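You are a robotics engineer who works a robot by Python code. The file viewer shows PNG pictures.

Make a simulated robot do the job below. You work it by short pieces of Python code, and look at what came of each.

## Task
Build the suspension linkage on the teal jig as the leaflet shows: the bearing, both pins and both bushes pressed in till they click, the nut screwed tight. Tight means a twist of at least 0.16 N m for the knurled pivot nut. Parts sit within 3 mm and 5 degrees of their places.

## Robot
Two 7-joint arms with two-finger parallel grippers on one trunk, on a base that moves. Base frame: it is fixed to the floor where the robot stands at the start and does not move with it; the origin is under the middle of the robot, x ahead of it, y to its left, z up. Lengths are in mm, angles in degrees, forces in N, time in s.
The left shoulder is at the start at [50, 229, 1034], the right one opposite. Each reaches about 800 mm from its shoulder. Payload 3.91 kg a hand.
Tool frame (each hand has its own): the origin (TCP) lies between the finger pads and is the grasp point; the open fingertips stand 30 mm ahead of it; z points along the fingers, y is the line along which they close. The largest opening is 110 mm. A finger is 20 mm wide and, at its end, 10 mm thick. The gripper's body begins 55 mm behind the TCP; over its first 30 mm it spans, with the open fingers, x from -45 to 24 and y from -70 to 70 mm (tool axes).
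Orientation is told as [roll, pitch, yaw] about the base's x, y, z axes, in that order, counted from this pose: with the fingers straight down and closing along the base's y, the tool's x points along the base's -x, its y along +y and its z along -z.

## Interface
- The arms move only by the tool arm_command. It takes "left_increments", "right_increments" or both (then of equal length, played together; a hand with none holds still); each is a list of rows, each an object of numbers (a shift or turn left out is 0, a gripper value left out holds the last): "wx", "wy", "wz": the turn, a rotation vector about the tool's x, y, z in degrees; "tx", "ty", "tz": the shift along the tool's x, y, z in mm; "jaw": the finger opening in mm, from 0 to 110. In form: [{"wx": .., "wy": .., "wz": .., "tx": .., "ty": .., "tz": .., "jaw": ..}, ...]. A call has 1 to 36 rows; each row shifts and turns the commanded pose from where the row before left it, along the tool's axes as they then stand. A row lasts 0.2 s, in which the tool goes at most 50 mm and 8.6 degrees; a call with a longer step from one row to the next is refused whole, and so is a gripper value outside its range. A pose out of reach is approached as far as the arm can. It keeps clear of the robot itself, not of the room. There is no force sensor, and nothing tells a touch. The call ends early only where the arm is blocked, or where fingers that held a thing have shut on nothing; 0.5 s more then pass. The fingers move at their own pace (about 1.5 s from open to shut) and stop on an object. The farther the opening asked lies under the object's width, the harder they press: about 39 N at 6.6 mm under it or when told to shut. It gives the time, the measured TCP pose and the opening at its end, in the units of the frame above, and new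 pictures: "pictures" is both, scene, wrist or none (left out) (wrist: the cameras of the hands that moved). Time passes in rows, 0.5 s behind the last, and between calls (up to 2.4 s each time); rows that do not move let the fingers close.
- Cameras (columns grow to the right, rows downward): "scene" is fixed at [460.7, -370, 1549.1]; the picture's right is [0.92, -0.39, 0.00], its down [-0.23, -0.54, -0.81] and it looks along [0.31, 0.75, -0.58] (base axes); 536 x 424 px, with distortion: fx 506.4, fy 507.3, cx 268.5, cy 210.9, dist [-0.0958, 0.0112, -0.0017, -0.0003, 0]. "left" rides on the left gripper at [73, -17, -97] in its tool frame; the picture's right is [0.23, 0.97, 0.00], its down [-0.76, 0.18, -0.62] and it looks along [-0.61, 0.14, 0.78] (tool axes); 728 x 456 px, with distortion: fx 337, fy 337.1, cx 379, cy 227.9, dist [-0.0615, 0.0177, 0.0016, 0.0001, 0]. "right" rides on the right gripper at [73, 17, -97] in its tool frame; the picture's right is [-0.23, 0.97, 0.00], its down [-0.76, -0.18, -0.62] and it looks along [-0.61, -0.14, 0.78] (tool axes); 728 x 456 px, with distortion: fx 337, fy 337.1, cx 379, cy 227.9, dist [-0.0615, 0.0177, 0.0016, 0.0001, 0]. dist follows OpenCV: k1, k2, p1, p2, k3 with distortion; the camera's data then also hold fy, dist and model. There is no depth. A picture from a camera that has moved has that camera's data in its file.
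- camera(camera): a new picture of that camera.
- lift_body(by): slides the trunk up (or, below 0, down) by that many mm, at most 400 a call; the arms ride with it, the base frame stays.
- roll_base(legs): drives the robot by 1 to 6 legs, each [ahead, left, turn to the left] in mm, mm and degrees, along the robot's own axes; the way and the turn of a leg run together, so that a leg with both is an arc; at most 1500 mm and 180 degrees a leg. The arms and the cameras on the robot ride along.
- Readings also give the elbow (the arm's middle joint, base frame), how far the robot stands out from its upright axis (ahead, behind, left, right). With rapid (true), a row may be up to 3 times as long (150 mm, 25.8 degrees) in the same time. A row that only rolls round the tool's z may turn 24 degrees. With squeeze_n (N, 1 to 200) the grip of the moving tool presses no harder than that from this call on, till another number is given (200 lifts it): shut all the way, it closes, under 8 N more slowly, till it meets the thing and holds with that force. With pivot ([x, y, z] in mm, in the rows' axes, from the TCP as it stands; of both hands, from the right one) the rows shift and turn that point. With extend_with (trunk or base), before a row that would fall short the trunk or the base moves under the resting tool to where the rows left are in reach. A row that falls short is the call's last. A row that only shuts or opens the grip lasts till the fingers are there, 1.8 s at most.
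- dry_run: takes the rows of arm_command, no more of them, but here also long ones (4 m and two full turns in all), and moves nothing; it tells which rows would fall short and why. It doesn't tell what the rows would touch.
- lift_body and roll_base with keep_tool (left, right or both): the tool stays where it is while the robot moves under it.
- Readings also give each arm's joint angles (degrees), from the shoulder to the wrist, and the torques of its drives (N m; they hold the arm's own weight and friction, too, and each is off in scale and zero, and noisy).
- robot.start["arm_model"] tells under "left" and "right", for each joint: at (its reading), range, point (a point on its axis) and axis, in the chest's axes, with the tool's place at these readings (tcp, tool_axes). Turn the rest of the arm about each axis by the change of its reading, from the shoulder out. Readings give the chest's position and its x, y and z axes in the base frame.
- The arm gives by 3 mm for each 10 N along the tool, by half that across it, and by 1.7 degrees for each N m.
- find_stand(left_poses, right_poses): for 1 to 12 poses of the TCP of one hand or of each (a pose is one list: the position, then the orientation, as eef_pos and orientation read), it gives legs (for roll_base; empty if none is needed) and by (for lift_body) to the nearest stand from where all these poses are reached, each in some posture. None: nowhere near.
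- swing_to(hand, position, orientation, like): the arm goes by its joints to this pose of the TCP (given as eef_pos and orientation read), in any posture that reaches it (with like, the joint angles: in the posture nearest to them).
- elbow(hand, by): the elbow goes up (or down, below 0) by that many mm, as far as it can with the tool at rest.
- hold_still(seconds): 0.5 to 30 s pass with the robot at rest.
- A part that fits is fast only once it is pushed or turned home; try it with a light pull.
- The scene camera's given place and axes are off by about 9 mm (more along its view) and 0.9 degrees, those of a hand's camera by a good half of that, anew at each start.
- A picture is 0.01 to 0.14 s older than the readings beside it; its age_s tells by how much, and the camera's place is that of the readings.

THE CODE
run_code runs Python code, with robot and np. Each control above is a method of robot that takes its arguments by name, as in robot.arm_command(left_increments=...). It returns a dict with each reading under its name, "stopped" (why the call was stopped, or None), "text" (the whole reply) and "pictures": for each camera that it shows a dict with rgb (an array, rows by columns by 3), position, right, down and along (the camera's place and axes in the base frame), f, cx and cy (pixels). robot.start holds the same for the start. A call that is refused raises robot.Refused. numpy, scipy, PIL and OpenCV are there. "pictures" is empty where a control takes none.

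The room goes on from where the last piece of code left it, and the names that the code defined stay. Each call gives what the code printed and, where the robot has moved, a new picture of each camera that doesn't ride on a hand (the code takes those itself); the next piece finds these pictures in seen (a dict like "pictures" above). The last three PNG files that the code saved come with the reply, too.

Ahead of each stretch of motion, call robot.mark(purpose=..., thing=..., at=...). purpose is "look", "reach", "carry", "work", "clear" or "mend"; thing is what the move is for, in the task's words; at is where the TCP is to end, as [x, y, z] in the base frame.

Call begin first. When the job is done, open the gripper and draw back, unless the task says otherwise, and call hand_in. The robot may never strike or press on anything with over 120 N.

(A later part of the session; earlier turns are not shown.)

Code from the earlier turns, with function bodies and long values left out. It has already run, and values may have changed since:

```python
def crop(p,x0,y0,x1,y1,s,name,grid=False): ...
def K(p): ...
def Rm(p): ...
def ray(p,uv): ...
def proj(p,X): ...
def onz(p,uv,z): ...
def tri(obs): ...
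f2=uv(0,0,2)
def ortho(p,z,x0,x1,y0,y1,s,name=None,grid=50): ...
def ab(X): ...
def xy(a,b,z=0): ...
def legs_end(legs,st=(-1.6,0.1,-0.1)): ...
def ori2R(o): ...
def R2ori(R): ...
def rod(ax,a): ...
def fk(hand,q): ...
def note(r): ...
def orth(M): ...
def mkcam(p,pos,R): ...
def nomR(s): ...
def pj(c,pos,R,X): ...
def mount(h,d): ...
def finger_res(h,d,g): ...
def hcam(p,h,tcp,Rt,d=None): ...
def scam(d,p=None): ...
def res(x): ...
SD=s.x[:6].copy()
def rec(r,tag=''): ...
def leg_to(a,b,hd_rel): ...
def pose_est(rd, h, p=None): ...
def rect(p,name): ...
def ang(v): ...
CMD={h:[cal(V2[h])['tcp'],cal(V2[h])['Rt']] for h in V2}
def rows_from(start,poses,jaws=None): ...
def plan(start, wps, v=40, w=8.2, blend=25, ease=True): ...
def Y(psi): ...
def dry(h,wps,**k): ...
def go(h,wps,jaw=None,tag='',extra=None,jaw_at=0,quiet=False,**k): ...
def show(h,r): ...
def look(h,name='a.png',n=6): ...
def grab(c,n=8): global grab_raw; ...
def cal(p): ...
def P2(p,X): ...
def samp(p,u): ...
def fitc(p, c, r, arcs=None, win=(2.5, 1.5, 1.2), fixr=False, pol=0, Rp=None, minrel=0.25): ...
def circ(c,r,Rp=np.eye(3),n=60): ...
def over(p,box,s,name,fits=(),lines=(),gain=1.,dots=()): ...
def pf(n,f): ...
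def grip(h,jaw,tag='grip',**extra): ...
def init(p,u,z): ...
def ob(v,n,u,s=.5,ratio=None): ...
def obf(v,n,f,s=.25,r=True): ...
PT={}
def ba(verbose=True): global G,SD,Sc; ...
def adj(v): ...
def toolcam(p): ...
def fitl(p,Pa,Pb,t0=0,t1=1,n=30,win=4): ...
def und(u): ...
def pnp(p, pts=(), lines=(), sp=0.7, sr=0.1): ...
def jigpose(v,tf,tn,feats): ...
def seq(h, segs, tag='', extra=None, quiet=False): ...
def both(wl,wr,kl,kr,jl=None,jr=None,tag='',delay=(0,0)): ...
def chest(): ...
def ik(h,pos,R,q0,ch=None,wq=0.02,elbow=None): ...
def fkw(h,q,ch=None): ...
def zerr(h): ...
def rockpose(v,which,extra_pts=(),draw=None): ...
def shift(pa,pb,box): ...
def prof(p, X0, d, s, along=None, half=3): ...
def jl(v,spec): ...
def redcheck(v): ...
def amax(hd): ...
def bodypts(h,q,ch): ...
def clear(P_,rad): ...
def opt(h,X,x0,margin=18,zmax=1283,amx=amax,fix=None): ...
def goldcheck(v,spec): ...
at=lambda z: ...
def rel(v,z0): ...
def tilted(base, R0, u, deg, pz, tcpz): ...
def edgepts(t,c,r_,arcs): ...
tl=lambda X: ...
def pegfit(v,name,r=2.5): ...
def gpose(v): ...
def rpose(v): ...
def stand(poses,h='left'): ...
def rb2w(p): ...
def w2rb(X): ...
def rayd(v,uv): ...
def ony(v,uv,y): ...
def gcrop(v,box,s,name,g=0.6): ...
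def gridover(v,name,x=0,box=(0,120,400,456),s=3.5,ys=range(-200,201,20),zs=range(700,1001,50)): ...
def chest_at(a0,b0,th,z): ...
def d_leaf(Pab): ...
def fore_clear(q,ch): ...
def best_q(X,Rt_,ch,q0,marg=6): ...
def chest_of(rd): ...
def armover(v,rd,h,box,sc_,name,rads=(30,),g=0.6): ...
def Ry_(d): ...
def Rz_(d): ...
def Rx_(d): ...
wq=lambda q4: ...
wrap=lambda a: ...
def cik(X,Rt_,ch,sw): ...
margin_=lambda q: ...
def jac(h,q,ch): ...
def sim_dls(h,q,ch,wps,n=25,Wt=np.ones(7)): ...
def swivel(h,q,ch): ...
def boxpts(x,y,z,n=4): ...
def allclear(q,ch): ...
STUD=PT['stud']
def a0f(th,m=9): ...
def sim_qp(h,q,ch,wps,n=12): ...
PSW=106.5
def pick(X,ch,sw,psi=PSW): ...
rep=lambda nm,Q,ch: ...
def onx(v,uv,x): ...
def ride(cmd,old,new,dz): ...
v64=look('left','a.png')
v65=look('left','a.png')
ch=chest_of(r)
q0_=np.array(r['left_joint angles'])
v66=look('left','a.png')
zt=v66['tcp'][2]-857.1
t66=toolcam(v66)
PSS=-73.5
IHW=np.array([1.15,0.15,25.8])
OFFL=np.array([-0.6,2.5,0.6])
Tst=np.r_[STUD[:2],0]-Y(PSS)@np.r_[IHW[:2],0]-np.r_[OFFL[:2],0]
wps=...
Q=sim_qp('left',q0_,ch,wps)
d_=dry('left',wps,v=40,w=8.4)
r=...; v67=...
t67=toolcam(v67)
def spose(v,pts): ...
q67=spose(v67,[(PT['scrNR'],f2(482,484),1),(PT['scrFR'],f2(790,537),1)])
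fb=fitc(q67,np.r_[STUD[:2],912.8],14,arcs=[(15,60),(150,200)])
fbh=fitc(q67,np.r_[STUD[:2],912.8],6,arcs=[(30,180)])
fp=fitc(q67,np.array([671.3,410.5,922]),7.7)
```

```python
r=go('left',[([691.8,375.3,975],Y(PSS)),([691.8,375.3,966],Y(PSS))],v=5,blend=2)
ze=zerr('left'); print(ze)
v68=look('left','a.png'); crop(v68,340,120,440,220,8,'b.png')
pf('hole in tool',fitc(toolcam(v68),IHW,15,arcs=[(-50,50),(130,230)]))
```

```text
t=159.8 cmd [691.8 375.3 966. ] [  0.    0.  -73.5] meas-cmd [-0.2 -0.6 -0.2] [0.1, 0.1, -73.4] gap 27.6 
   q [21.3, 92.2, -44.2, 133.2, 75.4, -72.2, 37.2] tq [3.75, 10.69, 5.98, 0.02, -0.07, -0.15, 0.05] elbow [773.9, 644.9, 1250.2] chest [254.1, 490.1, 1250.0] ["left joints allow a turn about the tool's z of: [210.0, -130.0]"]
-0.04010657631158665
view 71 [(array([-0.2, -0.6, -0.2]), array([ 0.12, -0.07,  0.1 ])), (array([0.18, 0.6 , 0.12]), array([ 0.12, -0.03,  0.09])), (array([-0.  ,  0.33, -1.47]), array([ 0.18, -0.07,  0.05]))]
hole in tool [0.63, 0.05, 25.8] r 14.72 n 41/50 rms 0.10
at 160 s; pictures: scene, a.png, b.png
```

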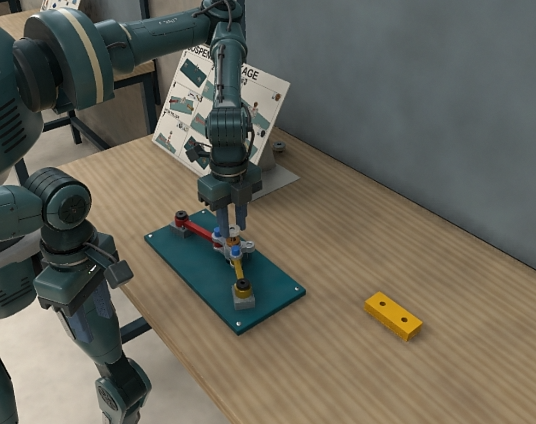

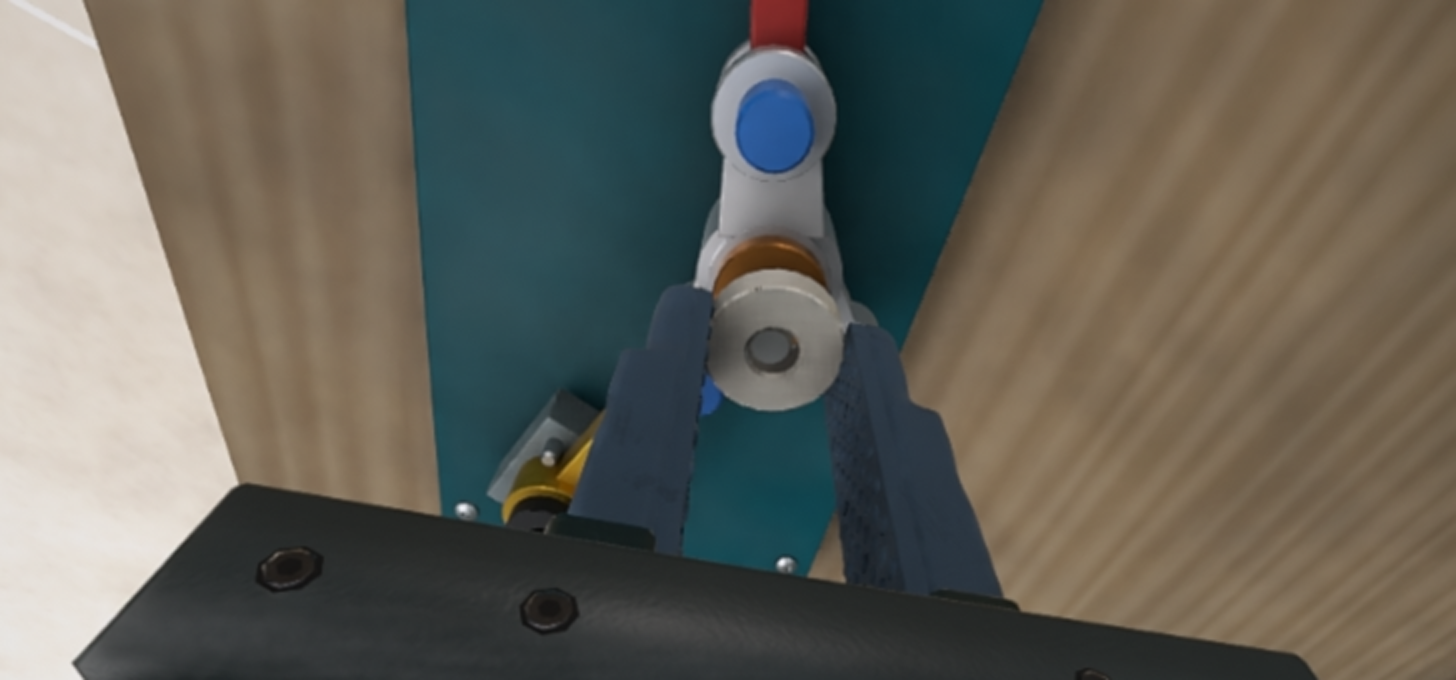

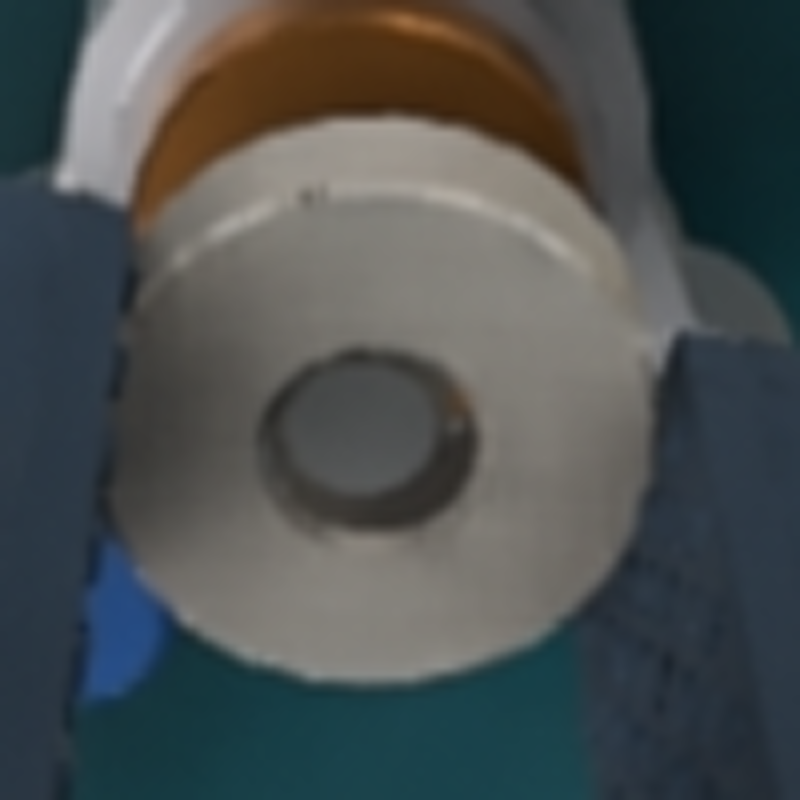

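```python
r=go('left',[([691.5,375.3,945.2],Y(PSS))],v=8)
print(zerr('left')); v69=look('left','a.png')
ch=chest_of(r); q0_=np.array(r['left_joint angles'])
NU=np.array(xy(1138.4,463.7,892))
for nm,pe in (('same yaw',PSS),('turn back',PSW)):
    f=lambda t:Y(PSS+(pe-PSS)*t)
    wps=[([691.5,375.3,990],f(0)),(xy(820,170,1012),f(.14)),(xy(980,195,1025),f(.55)),(xy(1134,215,1025),f(.98)),(xy(1138,400,1010),f(1)),(xy(1138.4,463.7,945),f(1))]
    Q=sim_qp('left',q0_,ch,wps); rep(nm+' side',Q,ch); Q=sim_qp('left',Q[-1],ch,[(NU,f(1))]); rep('   down',Q,ch)
    wps=[([691.5,375.3,990],f(0)),(xy(900,260,1140),f(.4)),(xy(1040,380,1170),f(.8)),(xy(1138,460,1165),f(1)),(xy(1138.4,463.7,945),f(1))]
    Q=sim_qp('left',q0_,ch,wps); rep(nm+' top',Q,ch); Q=sim_qp('left',Q[-1],ch,[(NU,f(1))]); rep('   down',Q,ch)
```

```text
t=160.7 cmd [691.5 375.3 945.2] [  0.    0.  -73.5] meas-cmd [0.  1.3 0.8] [0.2, 0.1, -73.4] gap 27.6 
   q [19.6, 90.1, -45.7, 131.8, 71.9, -71.0, 37.8] tq [3.28, 9.51, 4.95, -0.6, -0.03, 0.18, 0.1] elbow [776.3, 646.5, 1241.7] chest [253.9, 490.2, 1250.0] ["left joints allow a turn about the tool's z of: [210.0, -130.0]"]
1.3977065446615597
view 72 [(array([0. , 1.3, 0.8]), array([ 0.15, -0.16,  0.1 ])), (array([0.15, 0.7 , 2.  ]), array([ 0.16, -0.16,  0.15])), (array([-1.2 ,  0.08,  0.92]), array([ 0.16, -0.16,  0.17]))]
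same yaw side [  49  113 -111   63  141  -51  -80] minclear [42.  4. 48. 20. 98. 65.] sw 30 marg 9
   down [  57  105 -126   57  149  -46  -84] minclear [ 8. 41. 48. 20. 64. 12.] sw 23 marg 15
same yaw top [  74  117 -115   63  118  -60  -71] minclear [34. 20. 48. 20. 86. 65.] sw 52 marg 7
   down [  83  112 -131   57  123  -54  -74] minclear [-2. 41. 48. 20. 53. 12.] sw 46 marg 16
turn back side [  43  112 -110   63  147  -50   98] minclear [ 43.  18.  48.  20. 106.  65.] sw 25 marg 9
   down [  50  104 -123   57  155  -45   93] minclear [ 9. 41. 48. 20. 65. 12.] sw 18 marg 9
turn back top [  48  112 -111   63  143  -51  100] minclear [ 42.  20.  48.  20. 105.  65.] sw 29 marg 2
   down [  55  105 -125   57  151  -46   95] minclear [ 8. 41. 48. 20. 64. 12.] sw 22 marg 13
at 161 s; pictures: scene, a.png
```

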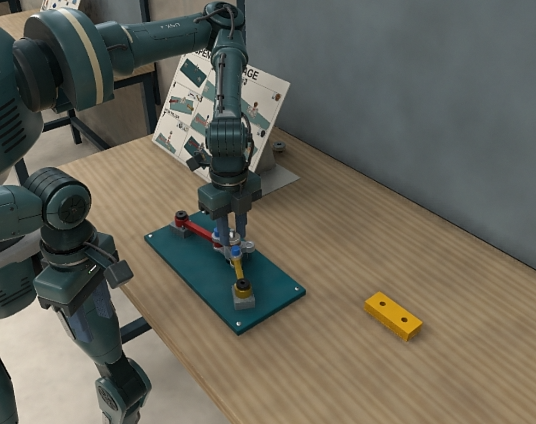

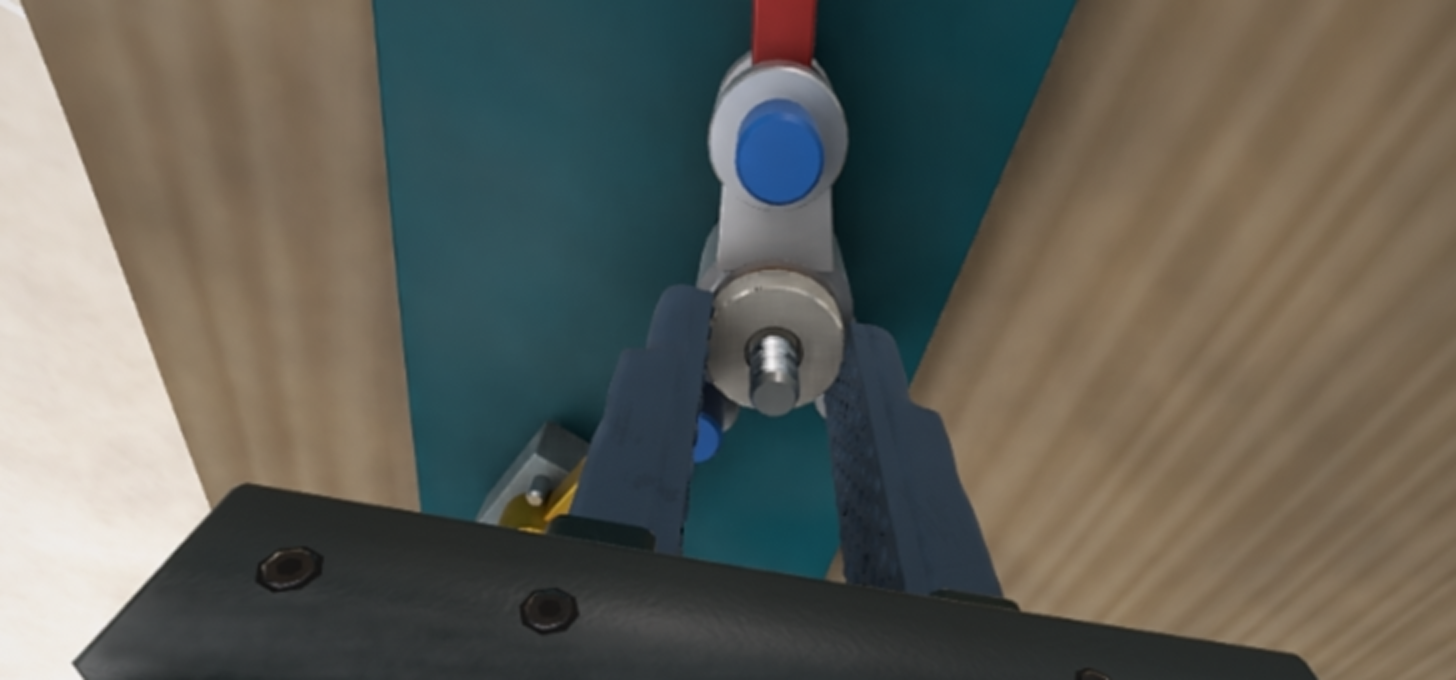

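```python
wps=[([691.5,375.3,992],Y(PSS)),(xy(900,165,1020),Y(PSS)),(xy(1134,172,1025),Y(PSS)),(xy(1138.5,400,1012),Y(PSS)),(xy(1138.5,461.5,940),Y(PSS))]
Q=sim_qp('left',q0_,ch,wps); rep('sim',Q,ch)
d_=dry('left',wps,v=40,blend=35)
if d_['text'].startswith('every') and np.min([allclear(q,ch) for q in Q])>14:
    robot.mark(purpose='clear',thing='washer',at=[691.5,375.3,992])
    r=grip('left',48)
    robot.mark(purpose='reach',thing='knurled pivot nut',at=[float(x) for x in np.round(NU,1)])
    r=go('left',wps,v=40,blend=35)
    ch=chest_of(r); q0_=np.array(r['left_joint angles']); print('sw',swivel('left',q0_,ch),np.round(allclear(q0_,ch)))
    Q=sim_qp('left',q0_,ch,[(NU,Y(PSS))]); rep('down',Q,ch)
    v70=look('left','a.png'); S7=scam(SD,grab('scene')); crop(S7,160,195,290,325,7,'b.png')
```

```text
sim [  45  111 -111   62  146  -50  -81] minclear [40. 18. 48. 19. 65. 60.] sw 26 marg 9
20 every row is in reach
t=161.5 cmd [691.5 375.3 945.2] [  0.    0.  -73.5] meas-cmd [-0.5  0.9  0.5] [0.2, 0.0, -73.3] gap 47.6 
   q [19.5, 90.1, -45.9, 131.8, 71.7, -70.7, 37.9] tq [3.94, 9.91, 6.01, 0.82, -0.17, 0.05, 0.09] elbow [776.3, 646.5, 1241.7] chest [254.1, 490.1, 1249.9] ["left joints allow a turn about the tool's z of: [210.0, -130.0]"]
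t=166.0 cmd [960.5 765.8 940. ] [  0.    0.  -73.5] meas-cmd [-2.8  3.  -0.3] [0.2, 0.0, -73.4] gap 47.6 
   q [49.3, 112.3, -112.4, 62.8, 142.1, -50.0, -80.0] tq [-2.02, 12.65, 3.98, -4.92, -0.17, 0.03, 0.11] elbow [719.5, 727.3, 1308.9] chest [254.0, 490.1, 1250.0] ["left joints allow a turn about the tool's z of: [100.0, -260.0]"]
sw 28.87121822253656 [ 38.  42.  46.  21. 102.  60.]
down [  56  105 -126   57  150  -46  -85] minclear [ 8. 42. 46. 20. 64. 12.] sw 23 marg 14
view 73 [(array([-2.84,  2.95, -0.3 ]), array([ 0.06, -0.19,  0.1 ])), (array([-2.09,  3.51, -0.09]), array([ 0.1 , -0.21,  0.16])), (array([-2.23,  2.4 , -0.86]), array([ 0.14, -0.14,  0.04]))]
at 166 s; pictures: scene, a.png, b.png
```

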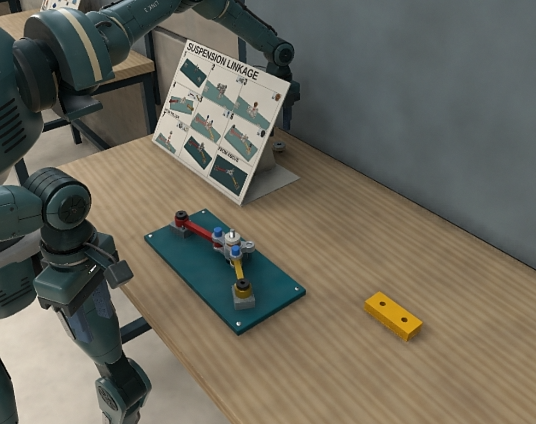

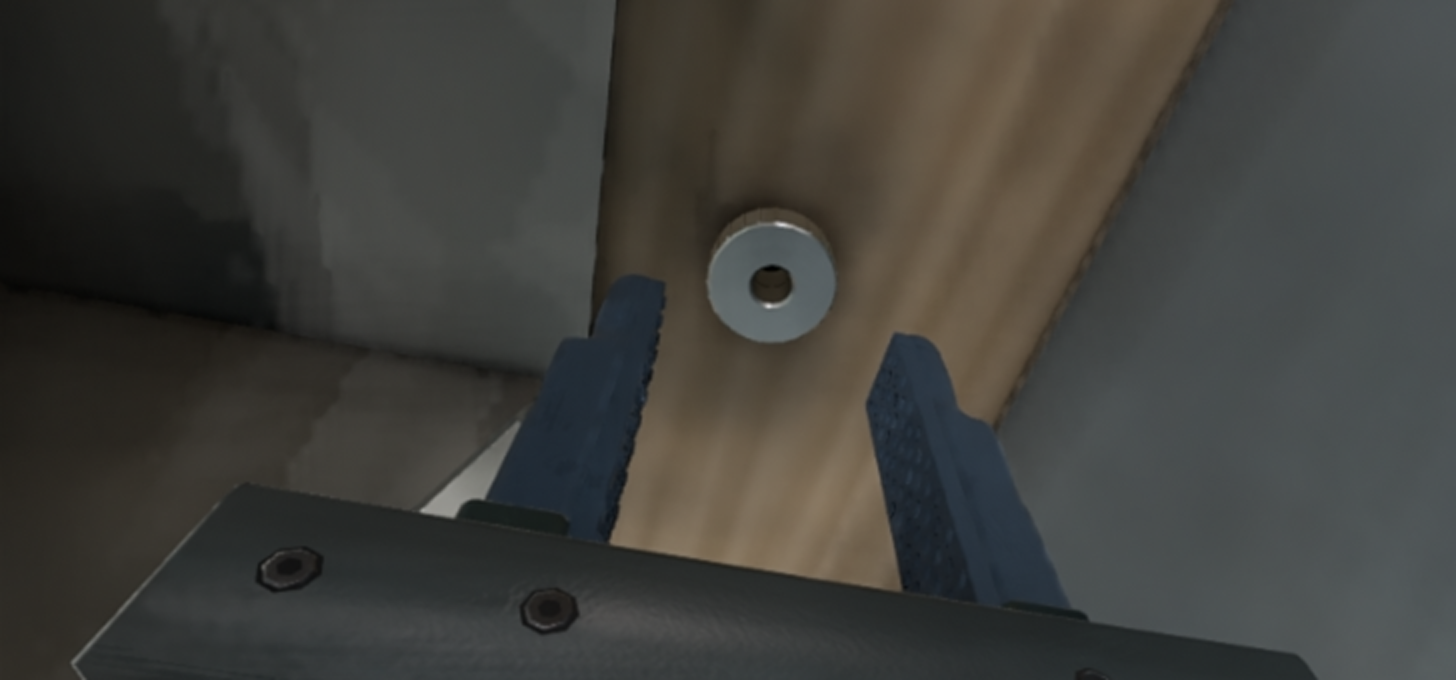

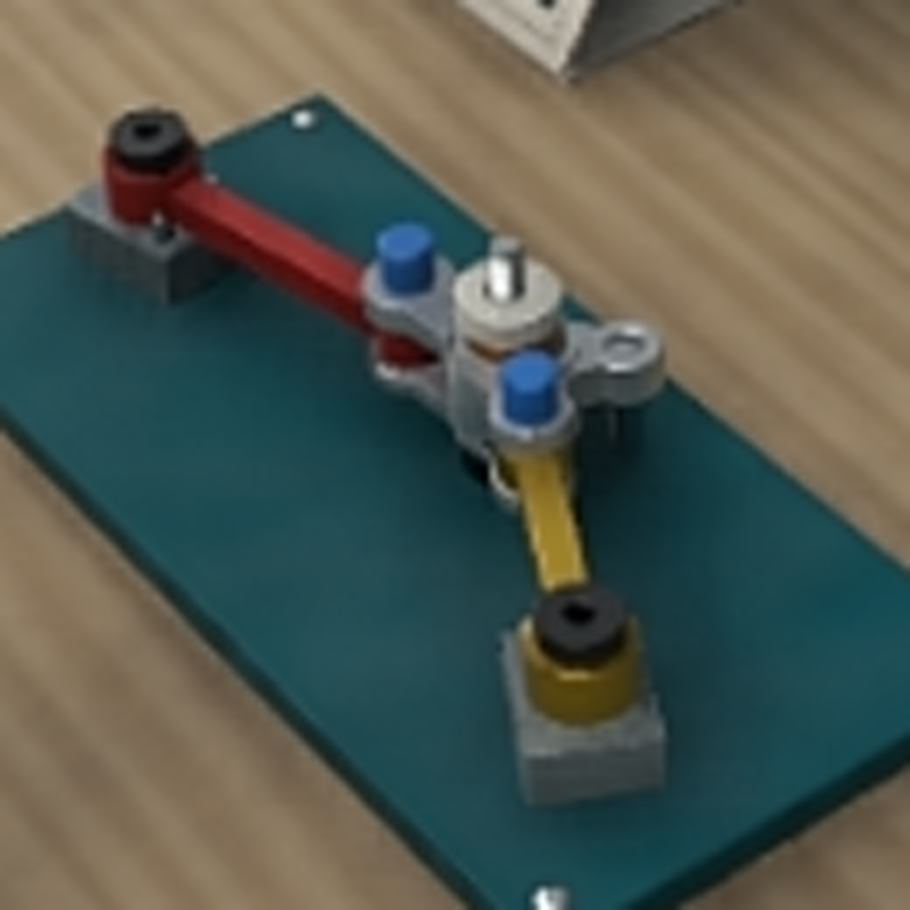

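```python
for zz in (869,871,873):
    f1_=fitc(v70,xy(1138.4,463.7,zz),17); f2_=fitc(v64,xy(1138.4,464.3,zz),17); f3_=fitc(v65,xy(1138.4,463.7+(871-zz)*1.1,zz),17,arcs=[(210,360)],win=(4,2,1.5))
    print(zz,[(np.round(ab(f['c'])[:2],2).tolist(),round(f['r'],2)) for f in (f1_,f2_,f3_)])
print('tcp',np.round(ab(v70['tcp']),2),'cmd',np.round(ab(CMD['left'][0]),2))
f1_=fitc(v70,xy(1138.4,463.7,871),17); c_=f1_['c']
over(v70,(345,95,425,180),10,'a.png',fits=[f1_],lines=[circ(np.r_[c_[:2],z],17) for z in (859,)],gain=1.7)
f3_=fitc(v65,xy(1138.4,463.7,871),17,arcs=[(210,360)],win=(4,2,1.5),fixr=True); c_=f3_['c']
over(v65,(325,235,400,295),12,'b.png',lines=[circ(np.r_[c_[:2],z],rr) for z,rr in ((871,17),(859,17),(850,11))],gain=1.7)
```

```text
869 [([1138.45, 460.99], np.float64(17.28)), ([1137.96, 465.07], np.float64(16.96)), ([1137.17, 465.6], np.float64(16.78))]
871 [([1138.21, 461.85], np.float64(17.08)), ([1138.05, 464.26], np.float64(16.87)), ([1137.51, 463.44], np.float64(16.57))]
873 [([1137.98, 462.73], np.float64(16.87)), ([1138.14, 463.44], np.float64(16.79)), ([1137.82, 461.3], np.float64(16.36))]
tcp [1137.   465.   939.6] cmd [1138.5  461.5  940. ]
at 166 s; pictures: a.png, b.png
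```

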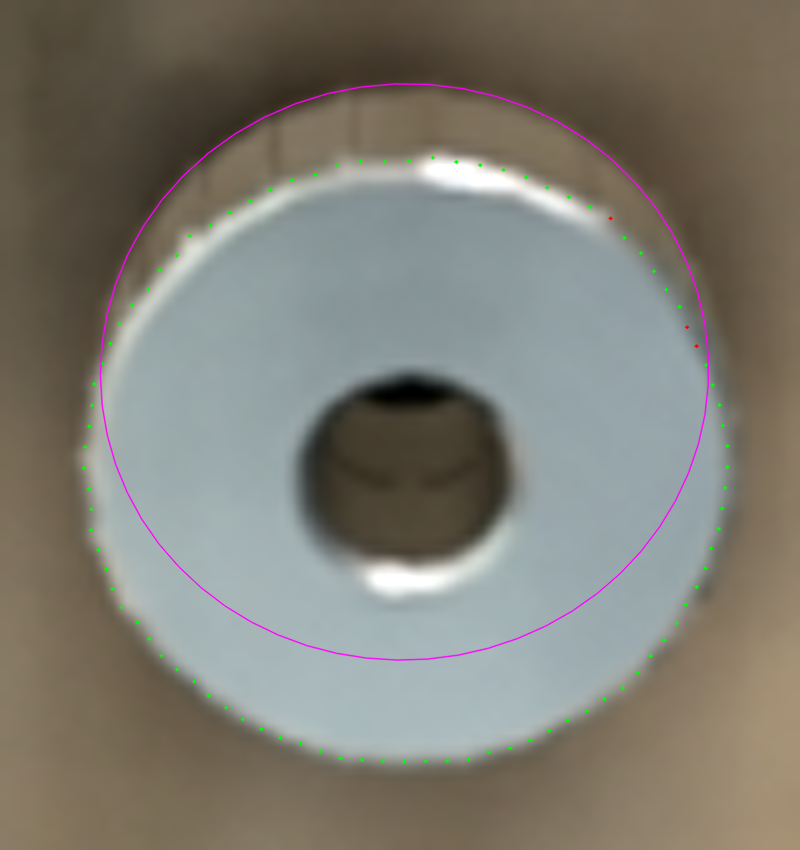

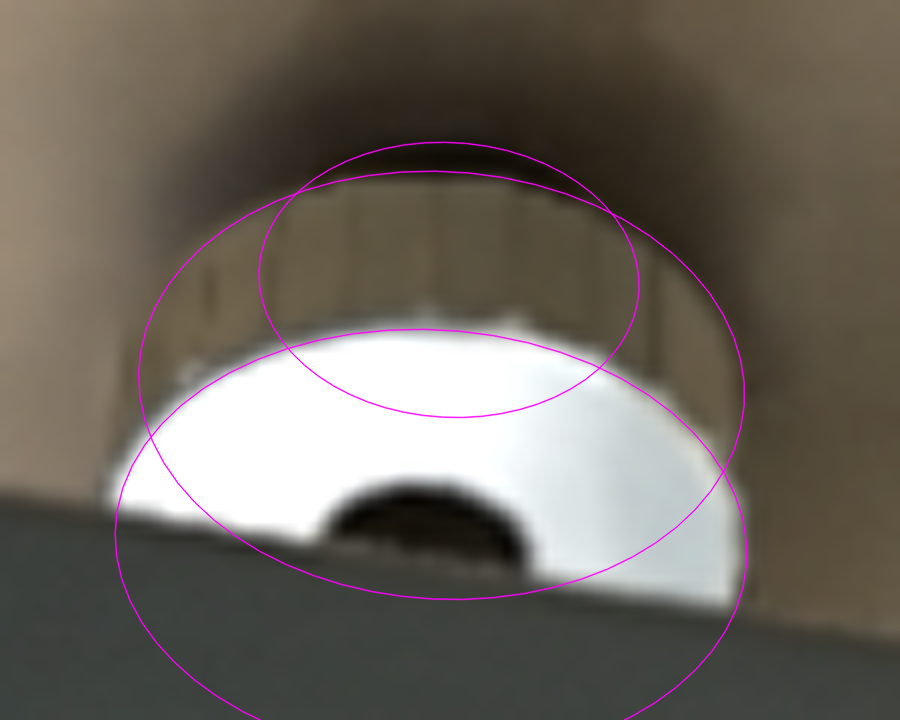

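```python
r=seq('left',[('m',[(xy(1138.7,459.2,915),Y(PSS)),(xy(1138.7,459.2,889.3),Y(PSS))],dict(v=15)),('w',1),('j',0)])
ch=chest_of(r); q0_=np.array(r['left_joint angles']); print('sw',swivel('left',q0_,ch),np.round(allclear(q0_,ch)))
v71=look('left','a.png'); print(np.round(ab(v71['tcp']),2))
zt=v71['tcp'][2]-872
t71=toolcam(v71); fh=fitc(t71,np.array([0,0,zt]),5.5); pf('hole in tool',fh); fr=fitc(t71,np.array([0,0,zt]),17,arcs=[(-55,55),(125,235)]); pf('rim in tool',fr)
over(t71,(340,130,440,230),8,'b.png',fits=[fh,fr],gain=1.5)
```

```text
t=168.1 cmd [961.4 763.7 889.3] [  0.    0.  -73.5] meas-cmd [-1.4  2.5  1.1] [0.1, 0.0, -73.3] gap 32.5 
   q [56.5, 105.1, -125.3, 57.2, 148.9, -46.0, -83.7] tq [-0.94, 10.13, 2.49, -5.66, -0.1, -0.04, 0.1] elbow [737.3, 715.5, 1276.2] chest [254.1, 490.1, 1249.9] ["left joints allow a turn about the tool's z of: [100.0, -260.0]"]
sw 23.021521010629467 [ 7. 67. 53. 20. 63. 10.]
view 74 [(array([-1.39,  2.5 ,  1.1 ]), array([ 0.03, -0.1 ,  0.2 ])), (array([-0.74,  1.22,  1.26]), array([ 0.02, -0.15,  0.15])), (array([-2.5 ,  1.96,  1.03]), array([ 0.05, -0.13,  0.13]))]
[1137.8  461.4  890.4]
hole in tool [1.52, -0.26, 18.43] r 5.51 n 68/90 rms 0.10
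rim in tool [1.15, -0.06, 18.43] r 17.01 n 41/56 rms 0.06
at 168 s; pictures: scene, a.png, b.png
```

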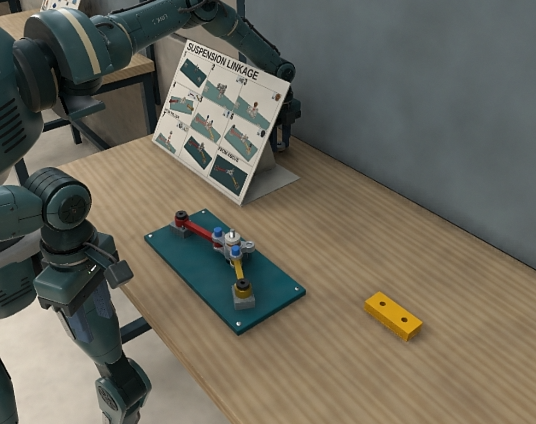

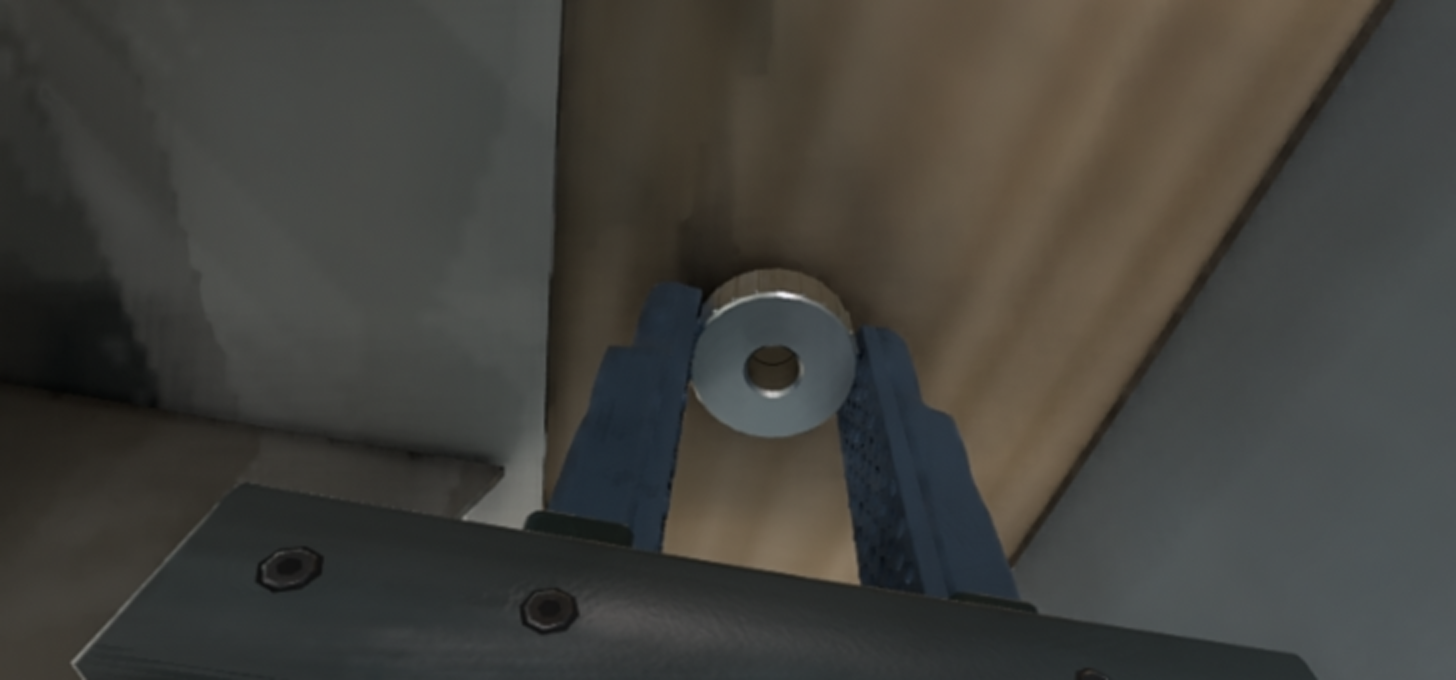

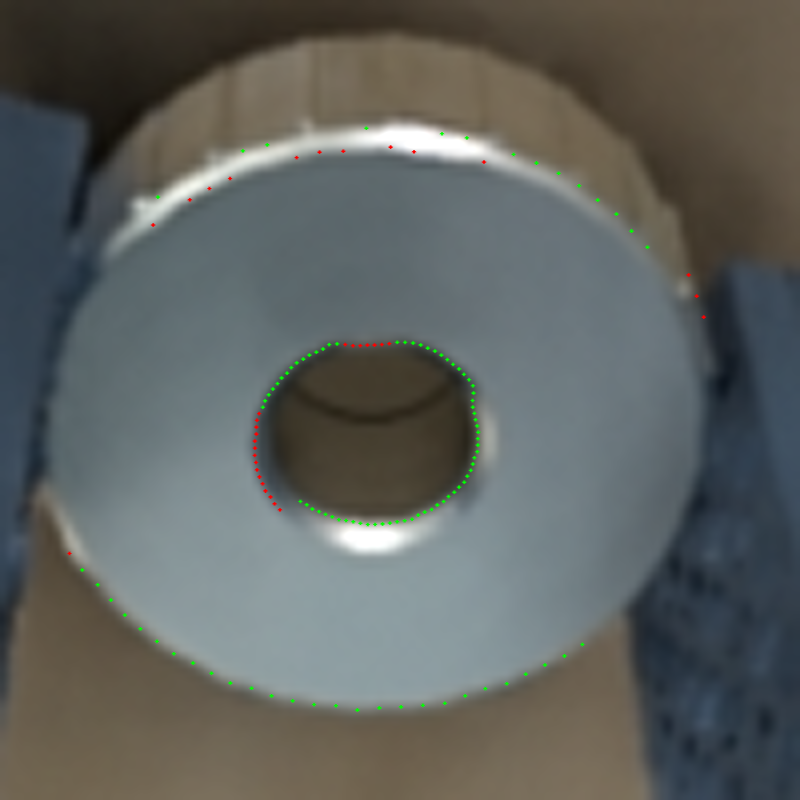

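```python
IHN=np.array([1.0,-0.1,18.4]); STUDL=np.array([691.0,377.0,938.8]); OFFL=np.array([-0.3,0.5,0.0])
def nutpath(pe):
    f=lambda t:Y(PSS+(pe-PSS)*t)
    T_=np.r_[STUDL[:2],0]-Y(pe)@np.r_[IHN[:2],0]-OFFL+[0,0,987]
    return [(xy(1138.7,458,935),f(0)),(xy(1138.5,385,1008),f(0)),(xy(1134,172,1025),f(0)),(xy(960,165,1028),f(.5)),(xy(815,165,1020),f(.92)),(T_,f(1))]
for pe in (0,20,35,50):
    wps=nutpath(pe); Q=sim_qp('left',q0_,ch,wps); rep(str(pe),Q,ch); print(np.round(np.min([allclear(q,ch) for q in Q[12:]],0)),end=' '); dry('left',wps,v=40,blend=35,w=8.4)
```

```text
0 [ 19  95 -39 135  79 -73 110] minclear [ 7. 18. 48. 19. 63. 10.] sw 77 marg 9
[36. 18. 48. 19. 66. 55.] 20 every row is in reach
20 [ 18  95 -38 135  80 -73 130] minclear [ 7. 18. 48. 19. 63. 10.] sw 77 marg 9
[36. 18. 48. 19. 66. 55.] 22 every row is in reach
35 [ 18  95 -37 135  80 -72 145] minclear [ 7. 18. 48. 19. 63. 10.] sw 77 marg 9
[36. 18. 48. 19. 66. 55.] 24 every row is in reach
50 [ 17  96 -37 135  80 -72 160] minclear [ 7. 18. 48. 19. 63. 10.] sw 77 marg 9
[36. 18. 48. 19. 66. 55.] 25 every row is in reach
at 168 s; pictures: scene
```

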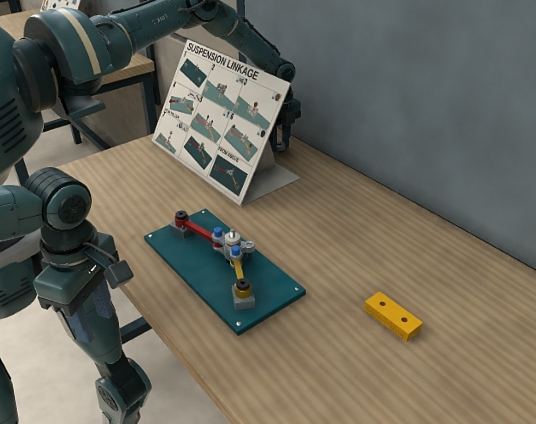

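```python
PSN=45.
wps=nutpath(PSN)
robot.mark(purpose='carry',thing='knurled pivot nut',at=[float(wps[-1][0][0]),float(wps[-1][0][1]),972.0])
r=go('left',wps,v=40,blend=35,w=8.4)
v72=look('left','a.png')
t72=toolcam(v72); pf('hole in tool',fitc(t72,IHN,5.5)); pf('rim in tool',fitc(t72,IHN,17,arcs=[(-55,55),(125,235)]))
```

```text
t=173.6 cmd [691.9 377.3 987. ] [ 0.  0. 45.] meas-cmd [ 1.8  2.5 -1. ] [-0.1, 0.3, 45.2] gap 32.5 
   q [23.3, 95.5, -43.1, 134.7, 79.7, -72.3, 154.7] tq [3.92, 9.96, 6.52, -0.74, -0.09, 0.06, 0.05] elbow [769.8, 654.0, 1267.2] chest [254.1, 490.2, 1250.0] ["left joints allow a turn about the tool's z of: [320.0, -10.0]"]
view 75 [(array([ 1.76,  2.52, -1.  ]), array([-0.28,  0.14,  0.2 ])), (array([ 0.82,  1.54, -0.16]), array([-0.14,  0.25,  0.19])), (array([ 1.77,  2.64, -1.11]), array([-0.15,  0.2 ,  0.1 ]))]
hole in tool [1.55, 0.08, 18.4] r 5.60 n 56/90 rms 0.10
rim in tool [1.1, -0.1, 18.4] r 16.96 n 36/56 rms 0.08
at 174 s; pictures: scene, a.png
```

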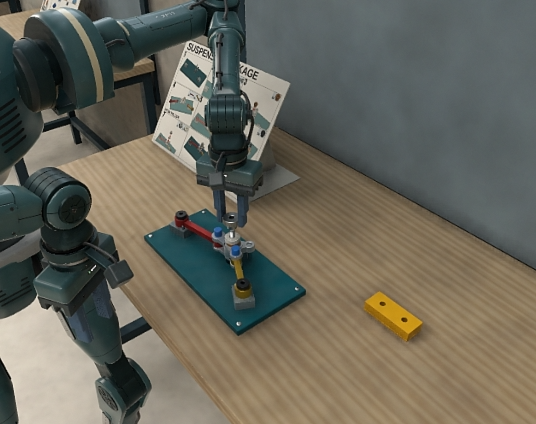

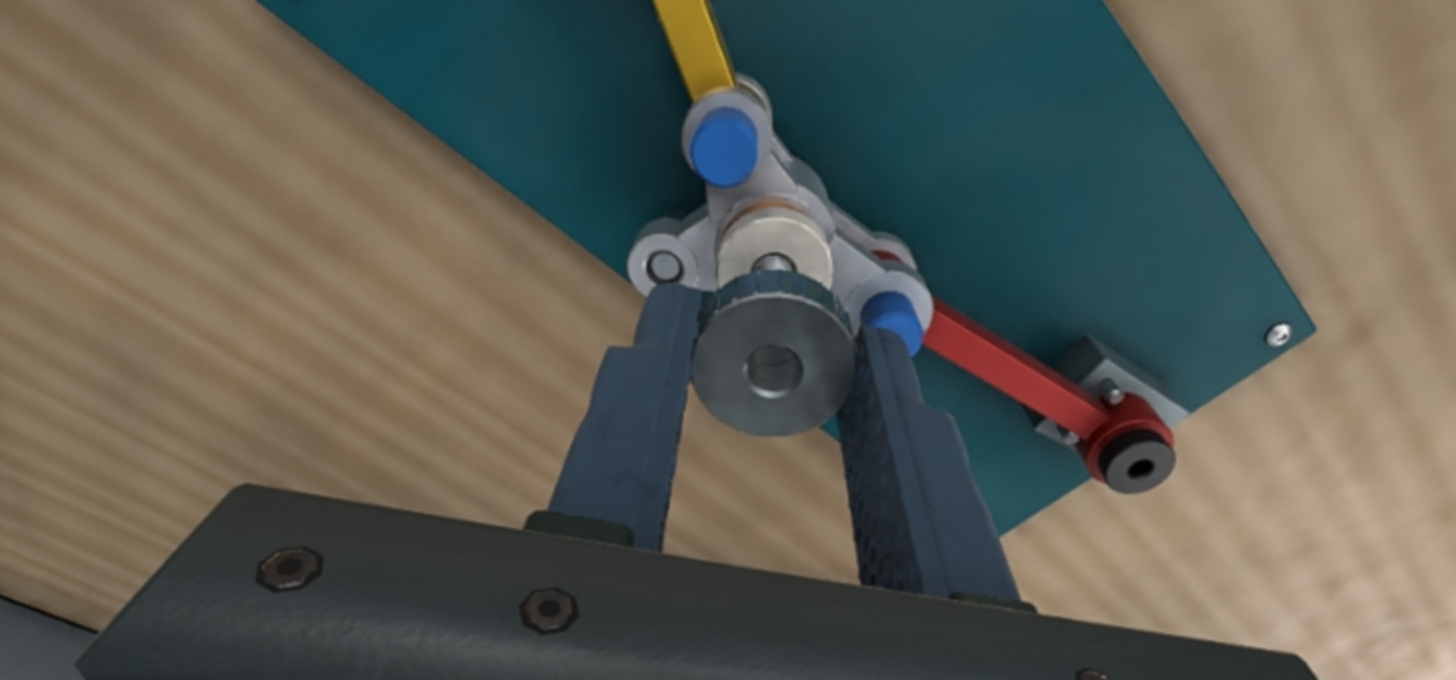

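```python
def npose(v,pts,spec):
    LLs,lf_=jl(v,spec); return pnp(v,pts,LLs,sp=1.0)
SPEC45=[('cFR','cFL',0.05,0.2),('cFR','cFL',0.2,0.36),('cNL','cNR',0.03,0.25),('cNL','cNR',0.25,0.48),('cNL','cFL',0.04,0.28),('cNL','cFL',0.62,0.88)]
q72=npose(v72,[(PT['scrNL'],f2(1278,335),1),(PT['post'],f2(665,266),0.7)],SPEC45)
print('tcp',np.round(q72['tcp'],2),'nut bottom',np.round(q72['tcp']+q72['Rt']@np.array([1.0,-0.1,40.4]),2))
fwr=fitc(q72,np.r_[STUD[:2],920.3],15,arcs=[(130,170),(280,320)]); pf('washer',fwr)
fwh=fitc(q72,np.r_[STUD[:2],920.3],5.6,arcs=[(160,290)]); pf('washer hole',fwh)
# stud's top from the earlier view with the washer down
q69=pnp(v69,[],jl(v69,[('cNR','cNL',0.15,0.35),('cNR','cNL',0.35,0.68),('cFR','cFL',0.36,0.68)])[0],sp=1.0)
pf('stud top v69',fitc(q69,STUD,4.3,arcs=[(200,370)]))
over(q72,(350,90,430,160),11,'a.png',fits=[fwr,fwh],lines=[circ(np.r_[STUD[:2],z],5) for z in (920.3,)])
```

```text
pnp d [-0.97 -0.55  0.46 -0.03  0.01  0.06] sd [0.29 0.38 0.38 0.09 0.09 0.07] res [-0.2  0.2  0.2 -0.  -0.  -0.2 -0.1 -0.3 -0.3 -0.1 -0.2 -0.3 -0.3 -0.
 -0.1 -0.1] true-cmd [ 0.48  1.68 -0.3 ] [-0.22  0.2   0.22]
tcp [692.4 379.  986.7] nut bottom [691.6 378.  946.3]
washer [689.31, 376.17, 920.3] r 14.66 n 14/20 rms 0.17
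washer hole [691.17, 378.6, 920.3] r 6.17 n 33/33 rms 0.04
pnp d [0.14 0.04 0.58 0.01 0.   0.01] sd [0.38 0.96 0.38 0.1  0.1  0.09] res [-0.2 -0.1 -0.   0.4  0.  -0.3] true-cmd [-0.21  0.73  1.82] [ 0.17 -0.16  0.15]
stud top v69 [690.69, 377.78, 938.76] r 4.83 n 35/43 rms 0.08
at 174 s; pictures: a.png
```

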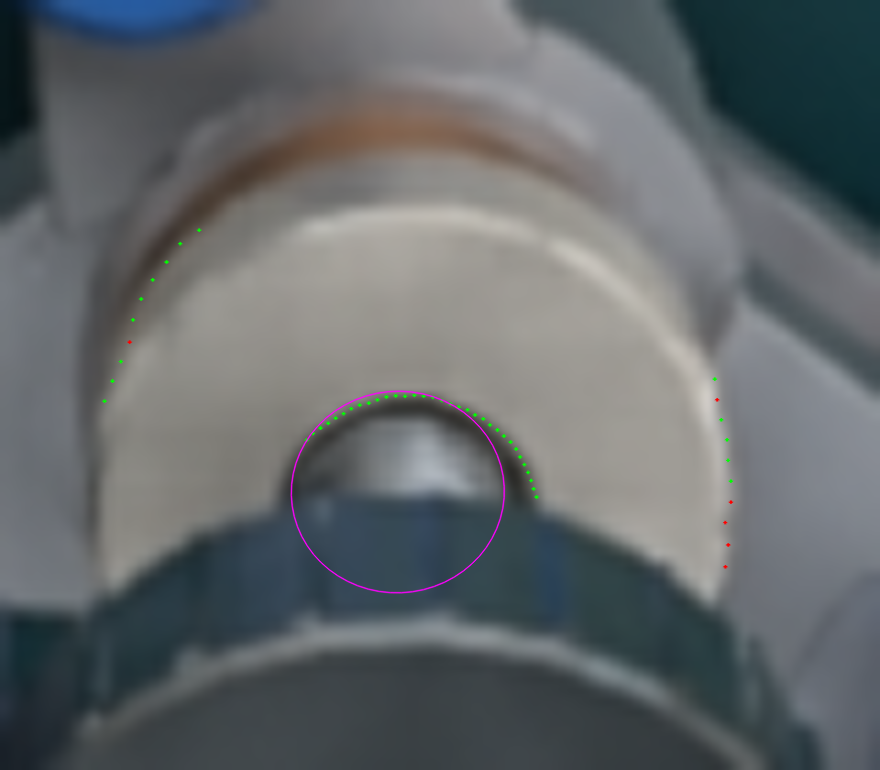

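```python
r=go('left',[([691.5,377.5,981],Y(PSN)),([691.5,377.5,973],Y(PSN))],v=4,blend=2)
ze=zerr('left'); print(ze)
v73=look('left','a.png')
pf('rim in tool',fitc(toolcam(v73),IHN,17,arcs=[(-55,55),(125,235)]))
q73=npose(v73,[],[('cFR','cFL',0.1,0.2),('cFR','cFL',0.2,0.36),('cNL','cNR',0.03,0.25),('cNL','cNR',0.25,0.48),('cNL','cFL',0.04,0.25),('cNL','cFL',0.66,0.88)])
```

```text
t=174.9 cmd [691.5 377.5 973. ] [ 0.  0. 45.] meas-cmd [0.9 1.1 0.2] [0.0, 0.4, 45.2] gap 32.5 
   q [22.0, 94.1, -44.3, 133.9, 77.1, -71.2, 155.2] tq [4.15, 10.18, 6.55, -0.17, -0.15, 0.12, 0.11] elbow [772.1, 652.4, 1261.1] chest [254.2, 490.1, 1249.9] ["left joints allow a turn about the tool's z of: [320.0, -10.0]"]
0.11359330478080665
view 76 [(array([0.9, 1.1, 0.2]), array([-0.28,  0.28,  0.2 ])), (array([1.09, 0.99, 0.03]), array([-0.18,  0.24,  0.19])), (array([ 1.01,  0.9 , -1.06]), array([-0.17,  0.25,  0.11]))]
rim in tool [1.11, 0.01, 18.4] r 16.98 n 33/56 rms 0.09
pnp d [-0.55 -0.26  0.14 -0.    0.01  0.02] sd [0.33 0.64 0.41 0.09 0.09 0.08] res [ 0.   0.  -0.  -0.1 -0.2 -0.1 -0.  -0.  -0.1 -0.1  0.1 -0. ] true-cmd [ 0.45  0.74 -0.14] [-0.21  0.27  0.18]
at 175 s; pictures: scene, a.png
```

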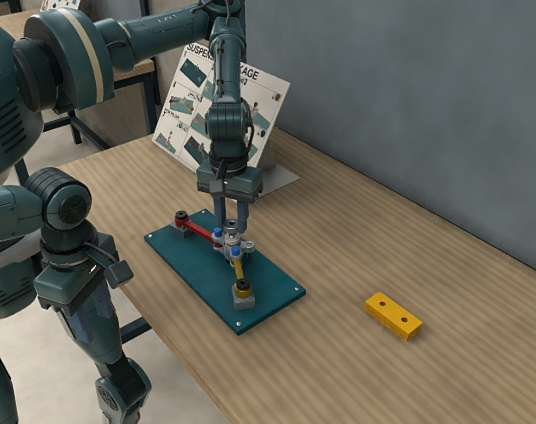

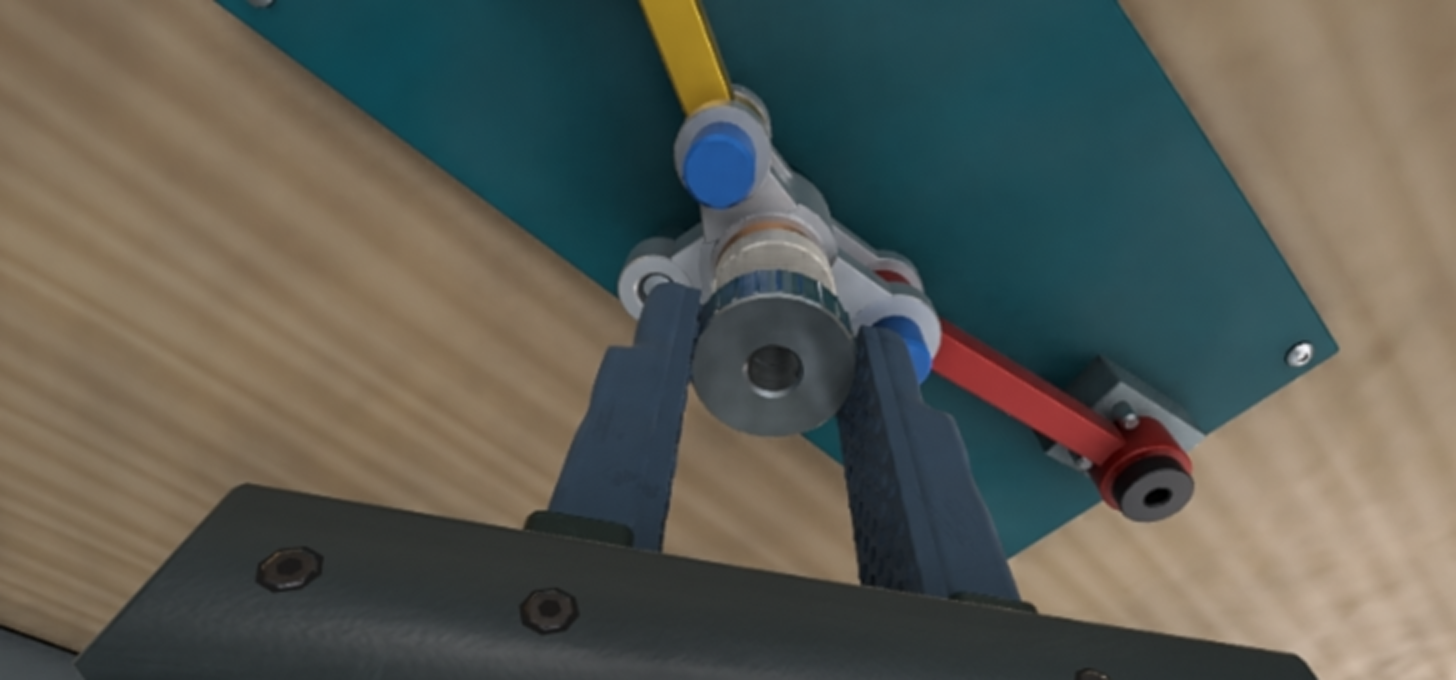

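```python
r=go('left',[([691.3,377.6,963.5],Y(PSN))],v=3.5)
ze=zerr('left'); print(ze)
v74=look('left','a.png')
pf('rim in tool',fitc(toolcam(v74),IHN,17,arcs=[(-55,55),(125,235)]))
SPEC45=[('cFR','cFL',0.1,0.2),('cFR','cFL',0.2,0.36),('cNL','cNR',0.03,0.25),('cNL','cNR',0.25,0.48),('cNL','cFL',0.04,0.25),('cNL','cFL',0.66,0.88)]
q74=npose(v74,[],SPEC45); print(np.round(q74['tcp'],2))
crop(v74,340,110,440,230,7,'b.png')
```

```text
t=175.9 cmd [691.3 377.6 963.5] [ 0.  0. 45.] meas-cmd [ 1.4 -0.5  5.9] [-0.1, 0.0, 45.2] gap 32.7 
   q [21.6, 93.4, -44.4, 133.5, 76.2, -71.5, 155.4] tq [1.76, 7.58, 2.1, -0.83, -0.4, 0.02, 0.08] elbow [772.5, 650.1, 1256.4] chest [253.0, 490.3, 1249.4] ["left joints allow a turn about the tool's z of: [320.0, -10.0]"]
5.84396590688516
view 77 [(array([ 1.4, -0.5,  5.9]), array([-0.07, -0.07,  0.2 ])), (array([1.38, 0.67, 5.79]), array([ 0.02, -0.09,  0.22])), (array([2.14, 0.99, 5.55]), array([-0.03, -0.12,  0.19]))]
rim in tool [1.25, 0.08, 18.4] r 17.04 n 32/56 rms 0.10
pnp d [-1.35 -0.18  0.62  0.    0.04  0.01] sd [0.34 0.65 0.41 0.09 0.1  0.08] res [ 0.  -0.   0.1 -0.1 -0.  -0.1 -0.1 -0.2  0.1  0.2 -0.1 -0.1] true-cmd [0.29 0.21 6.37] [-0.02 -0.06  0.21]
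[691.6 377.8 969.9]
at 176 s; pictures: scene, a.png, b.png
```

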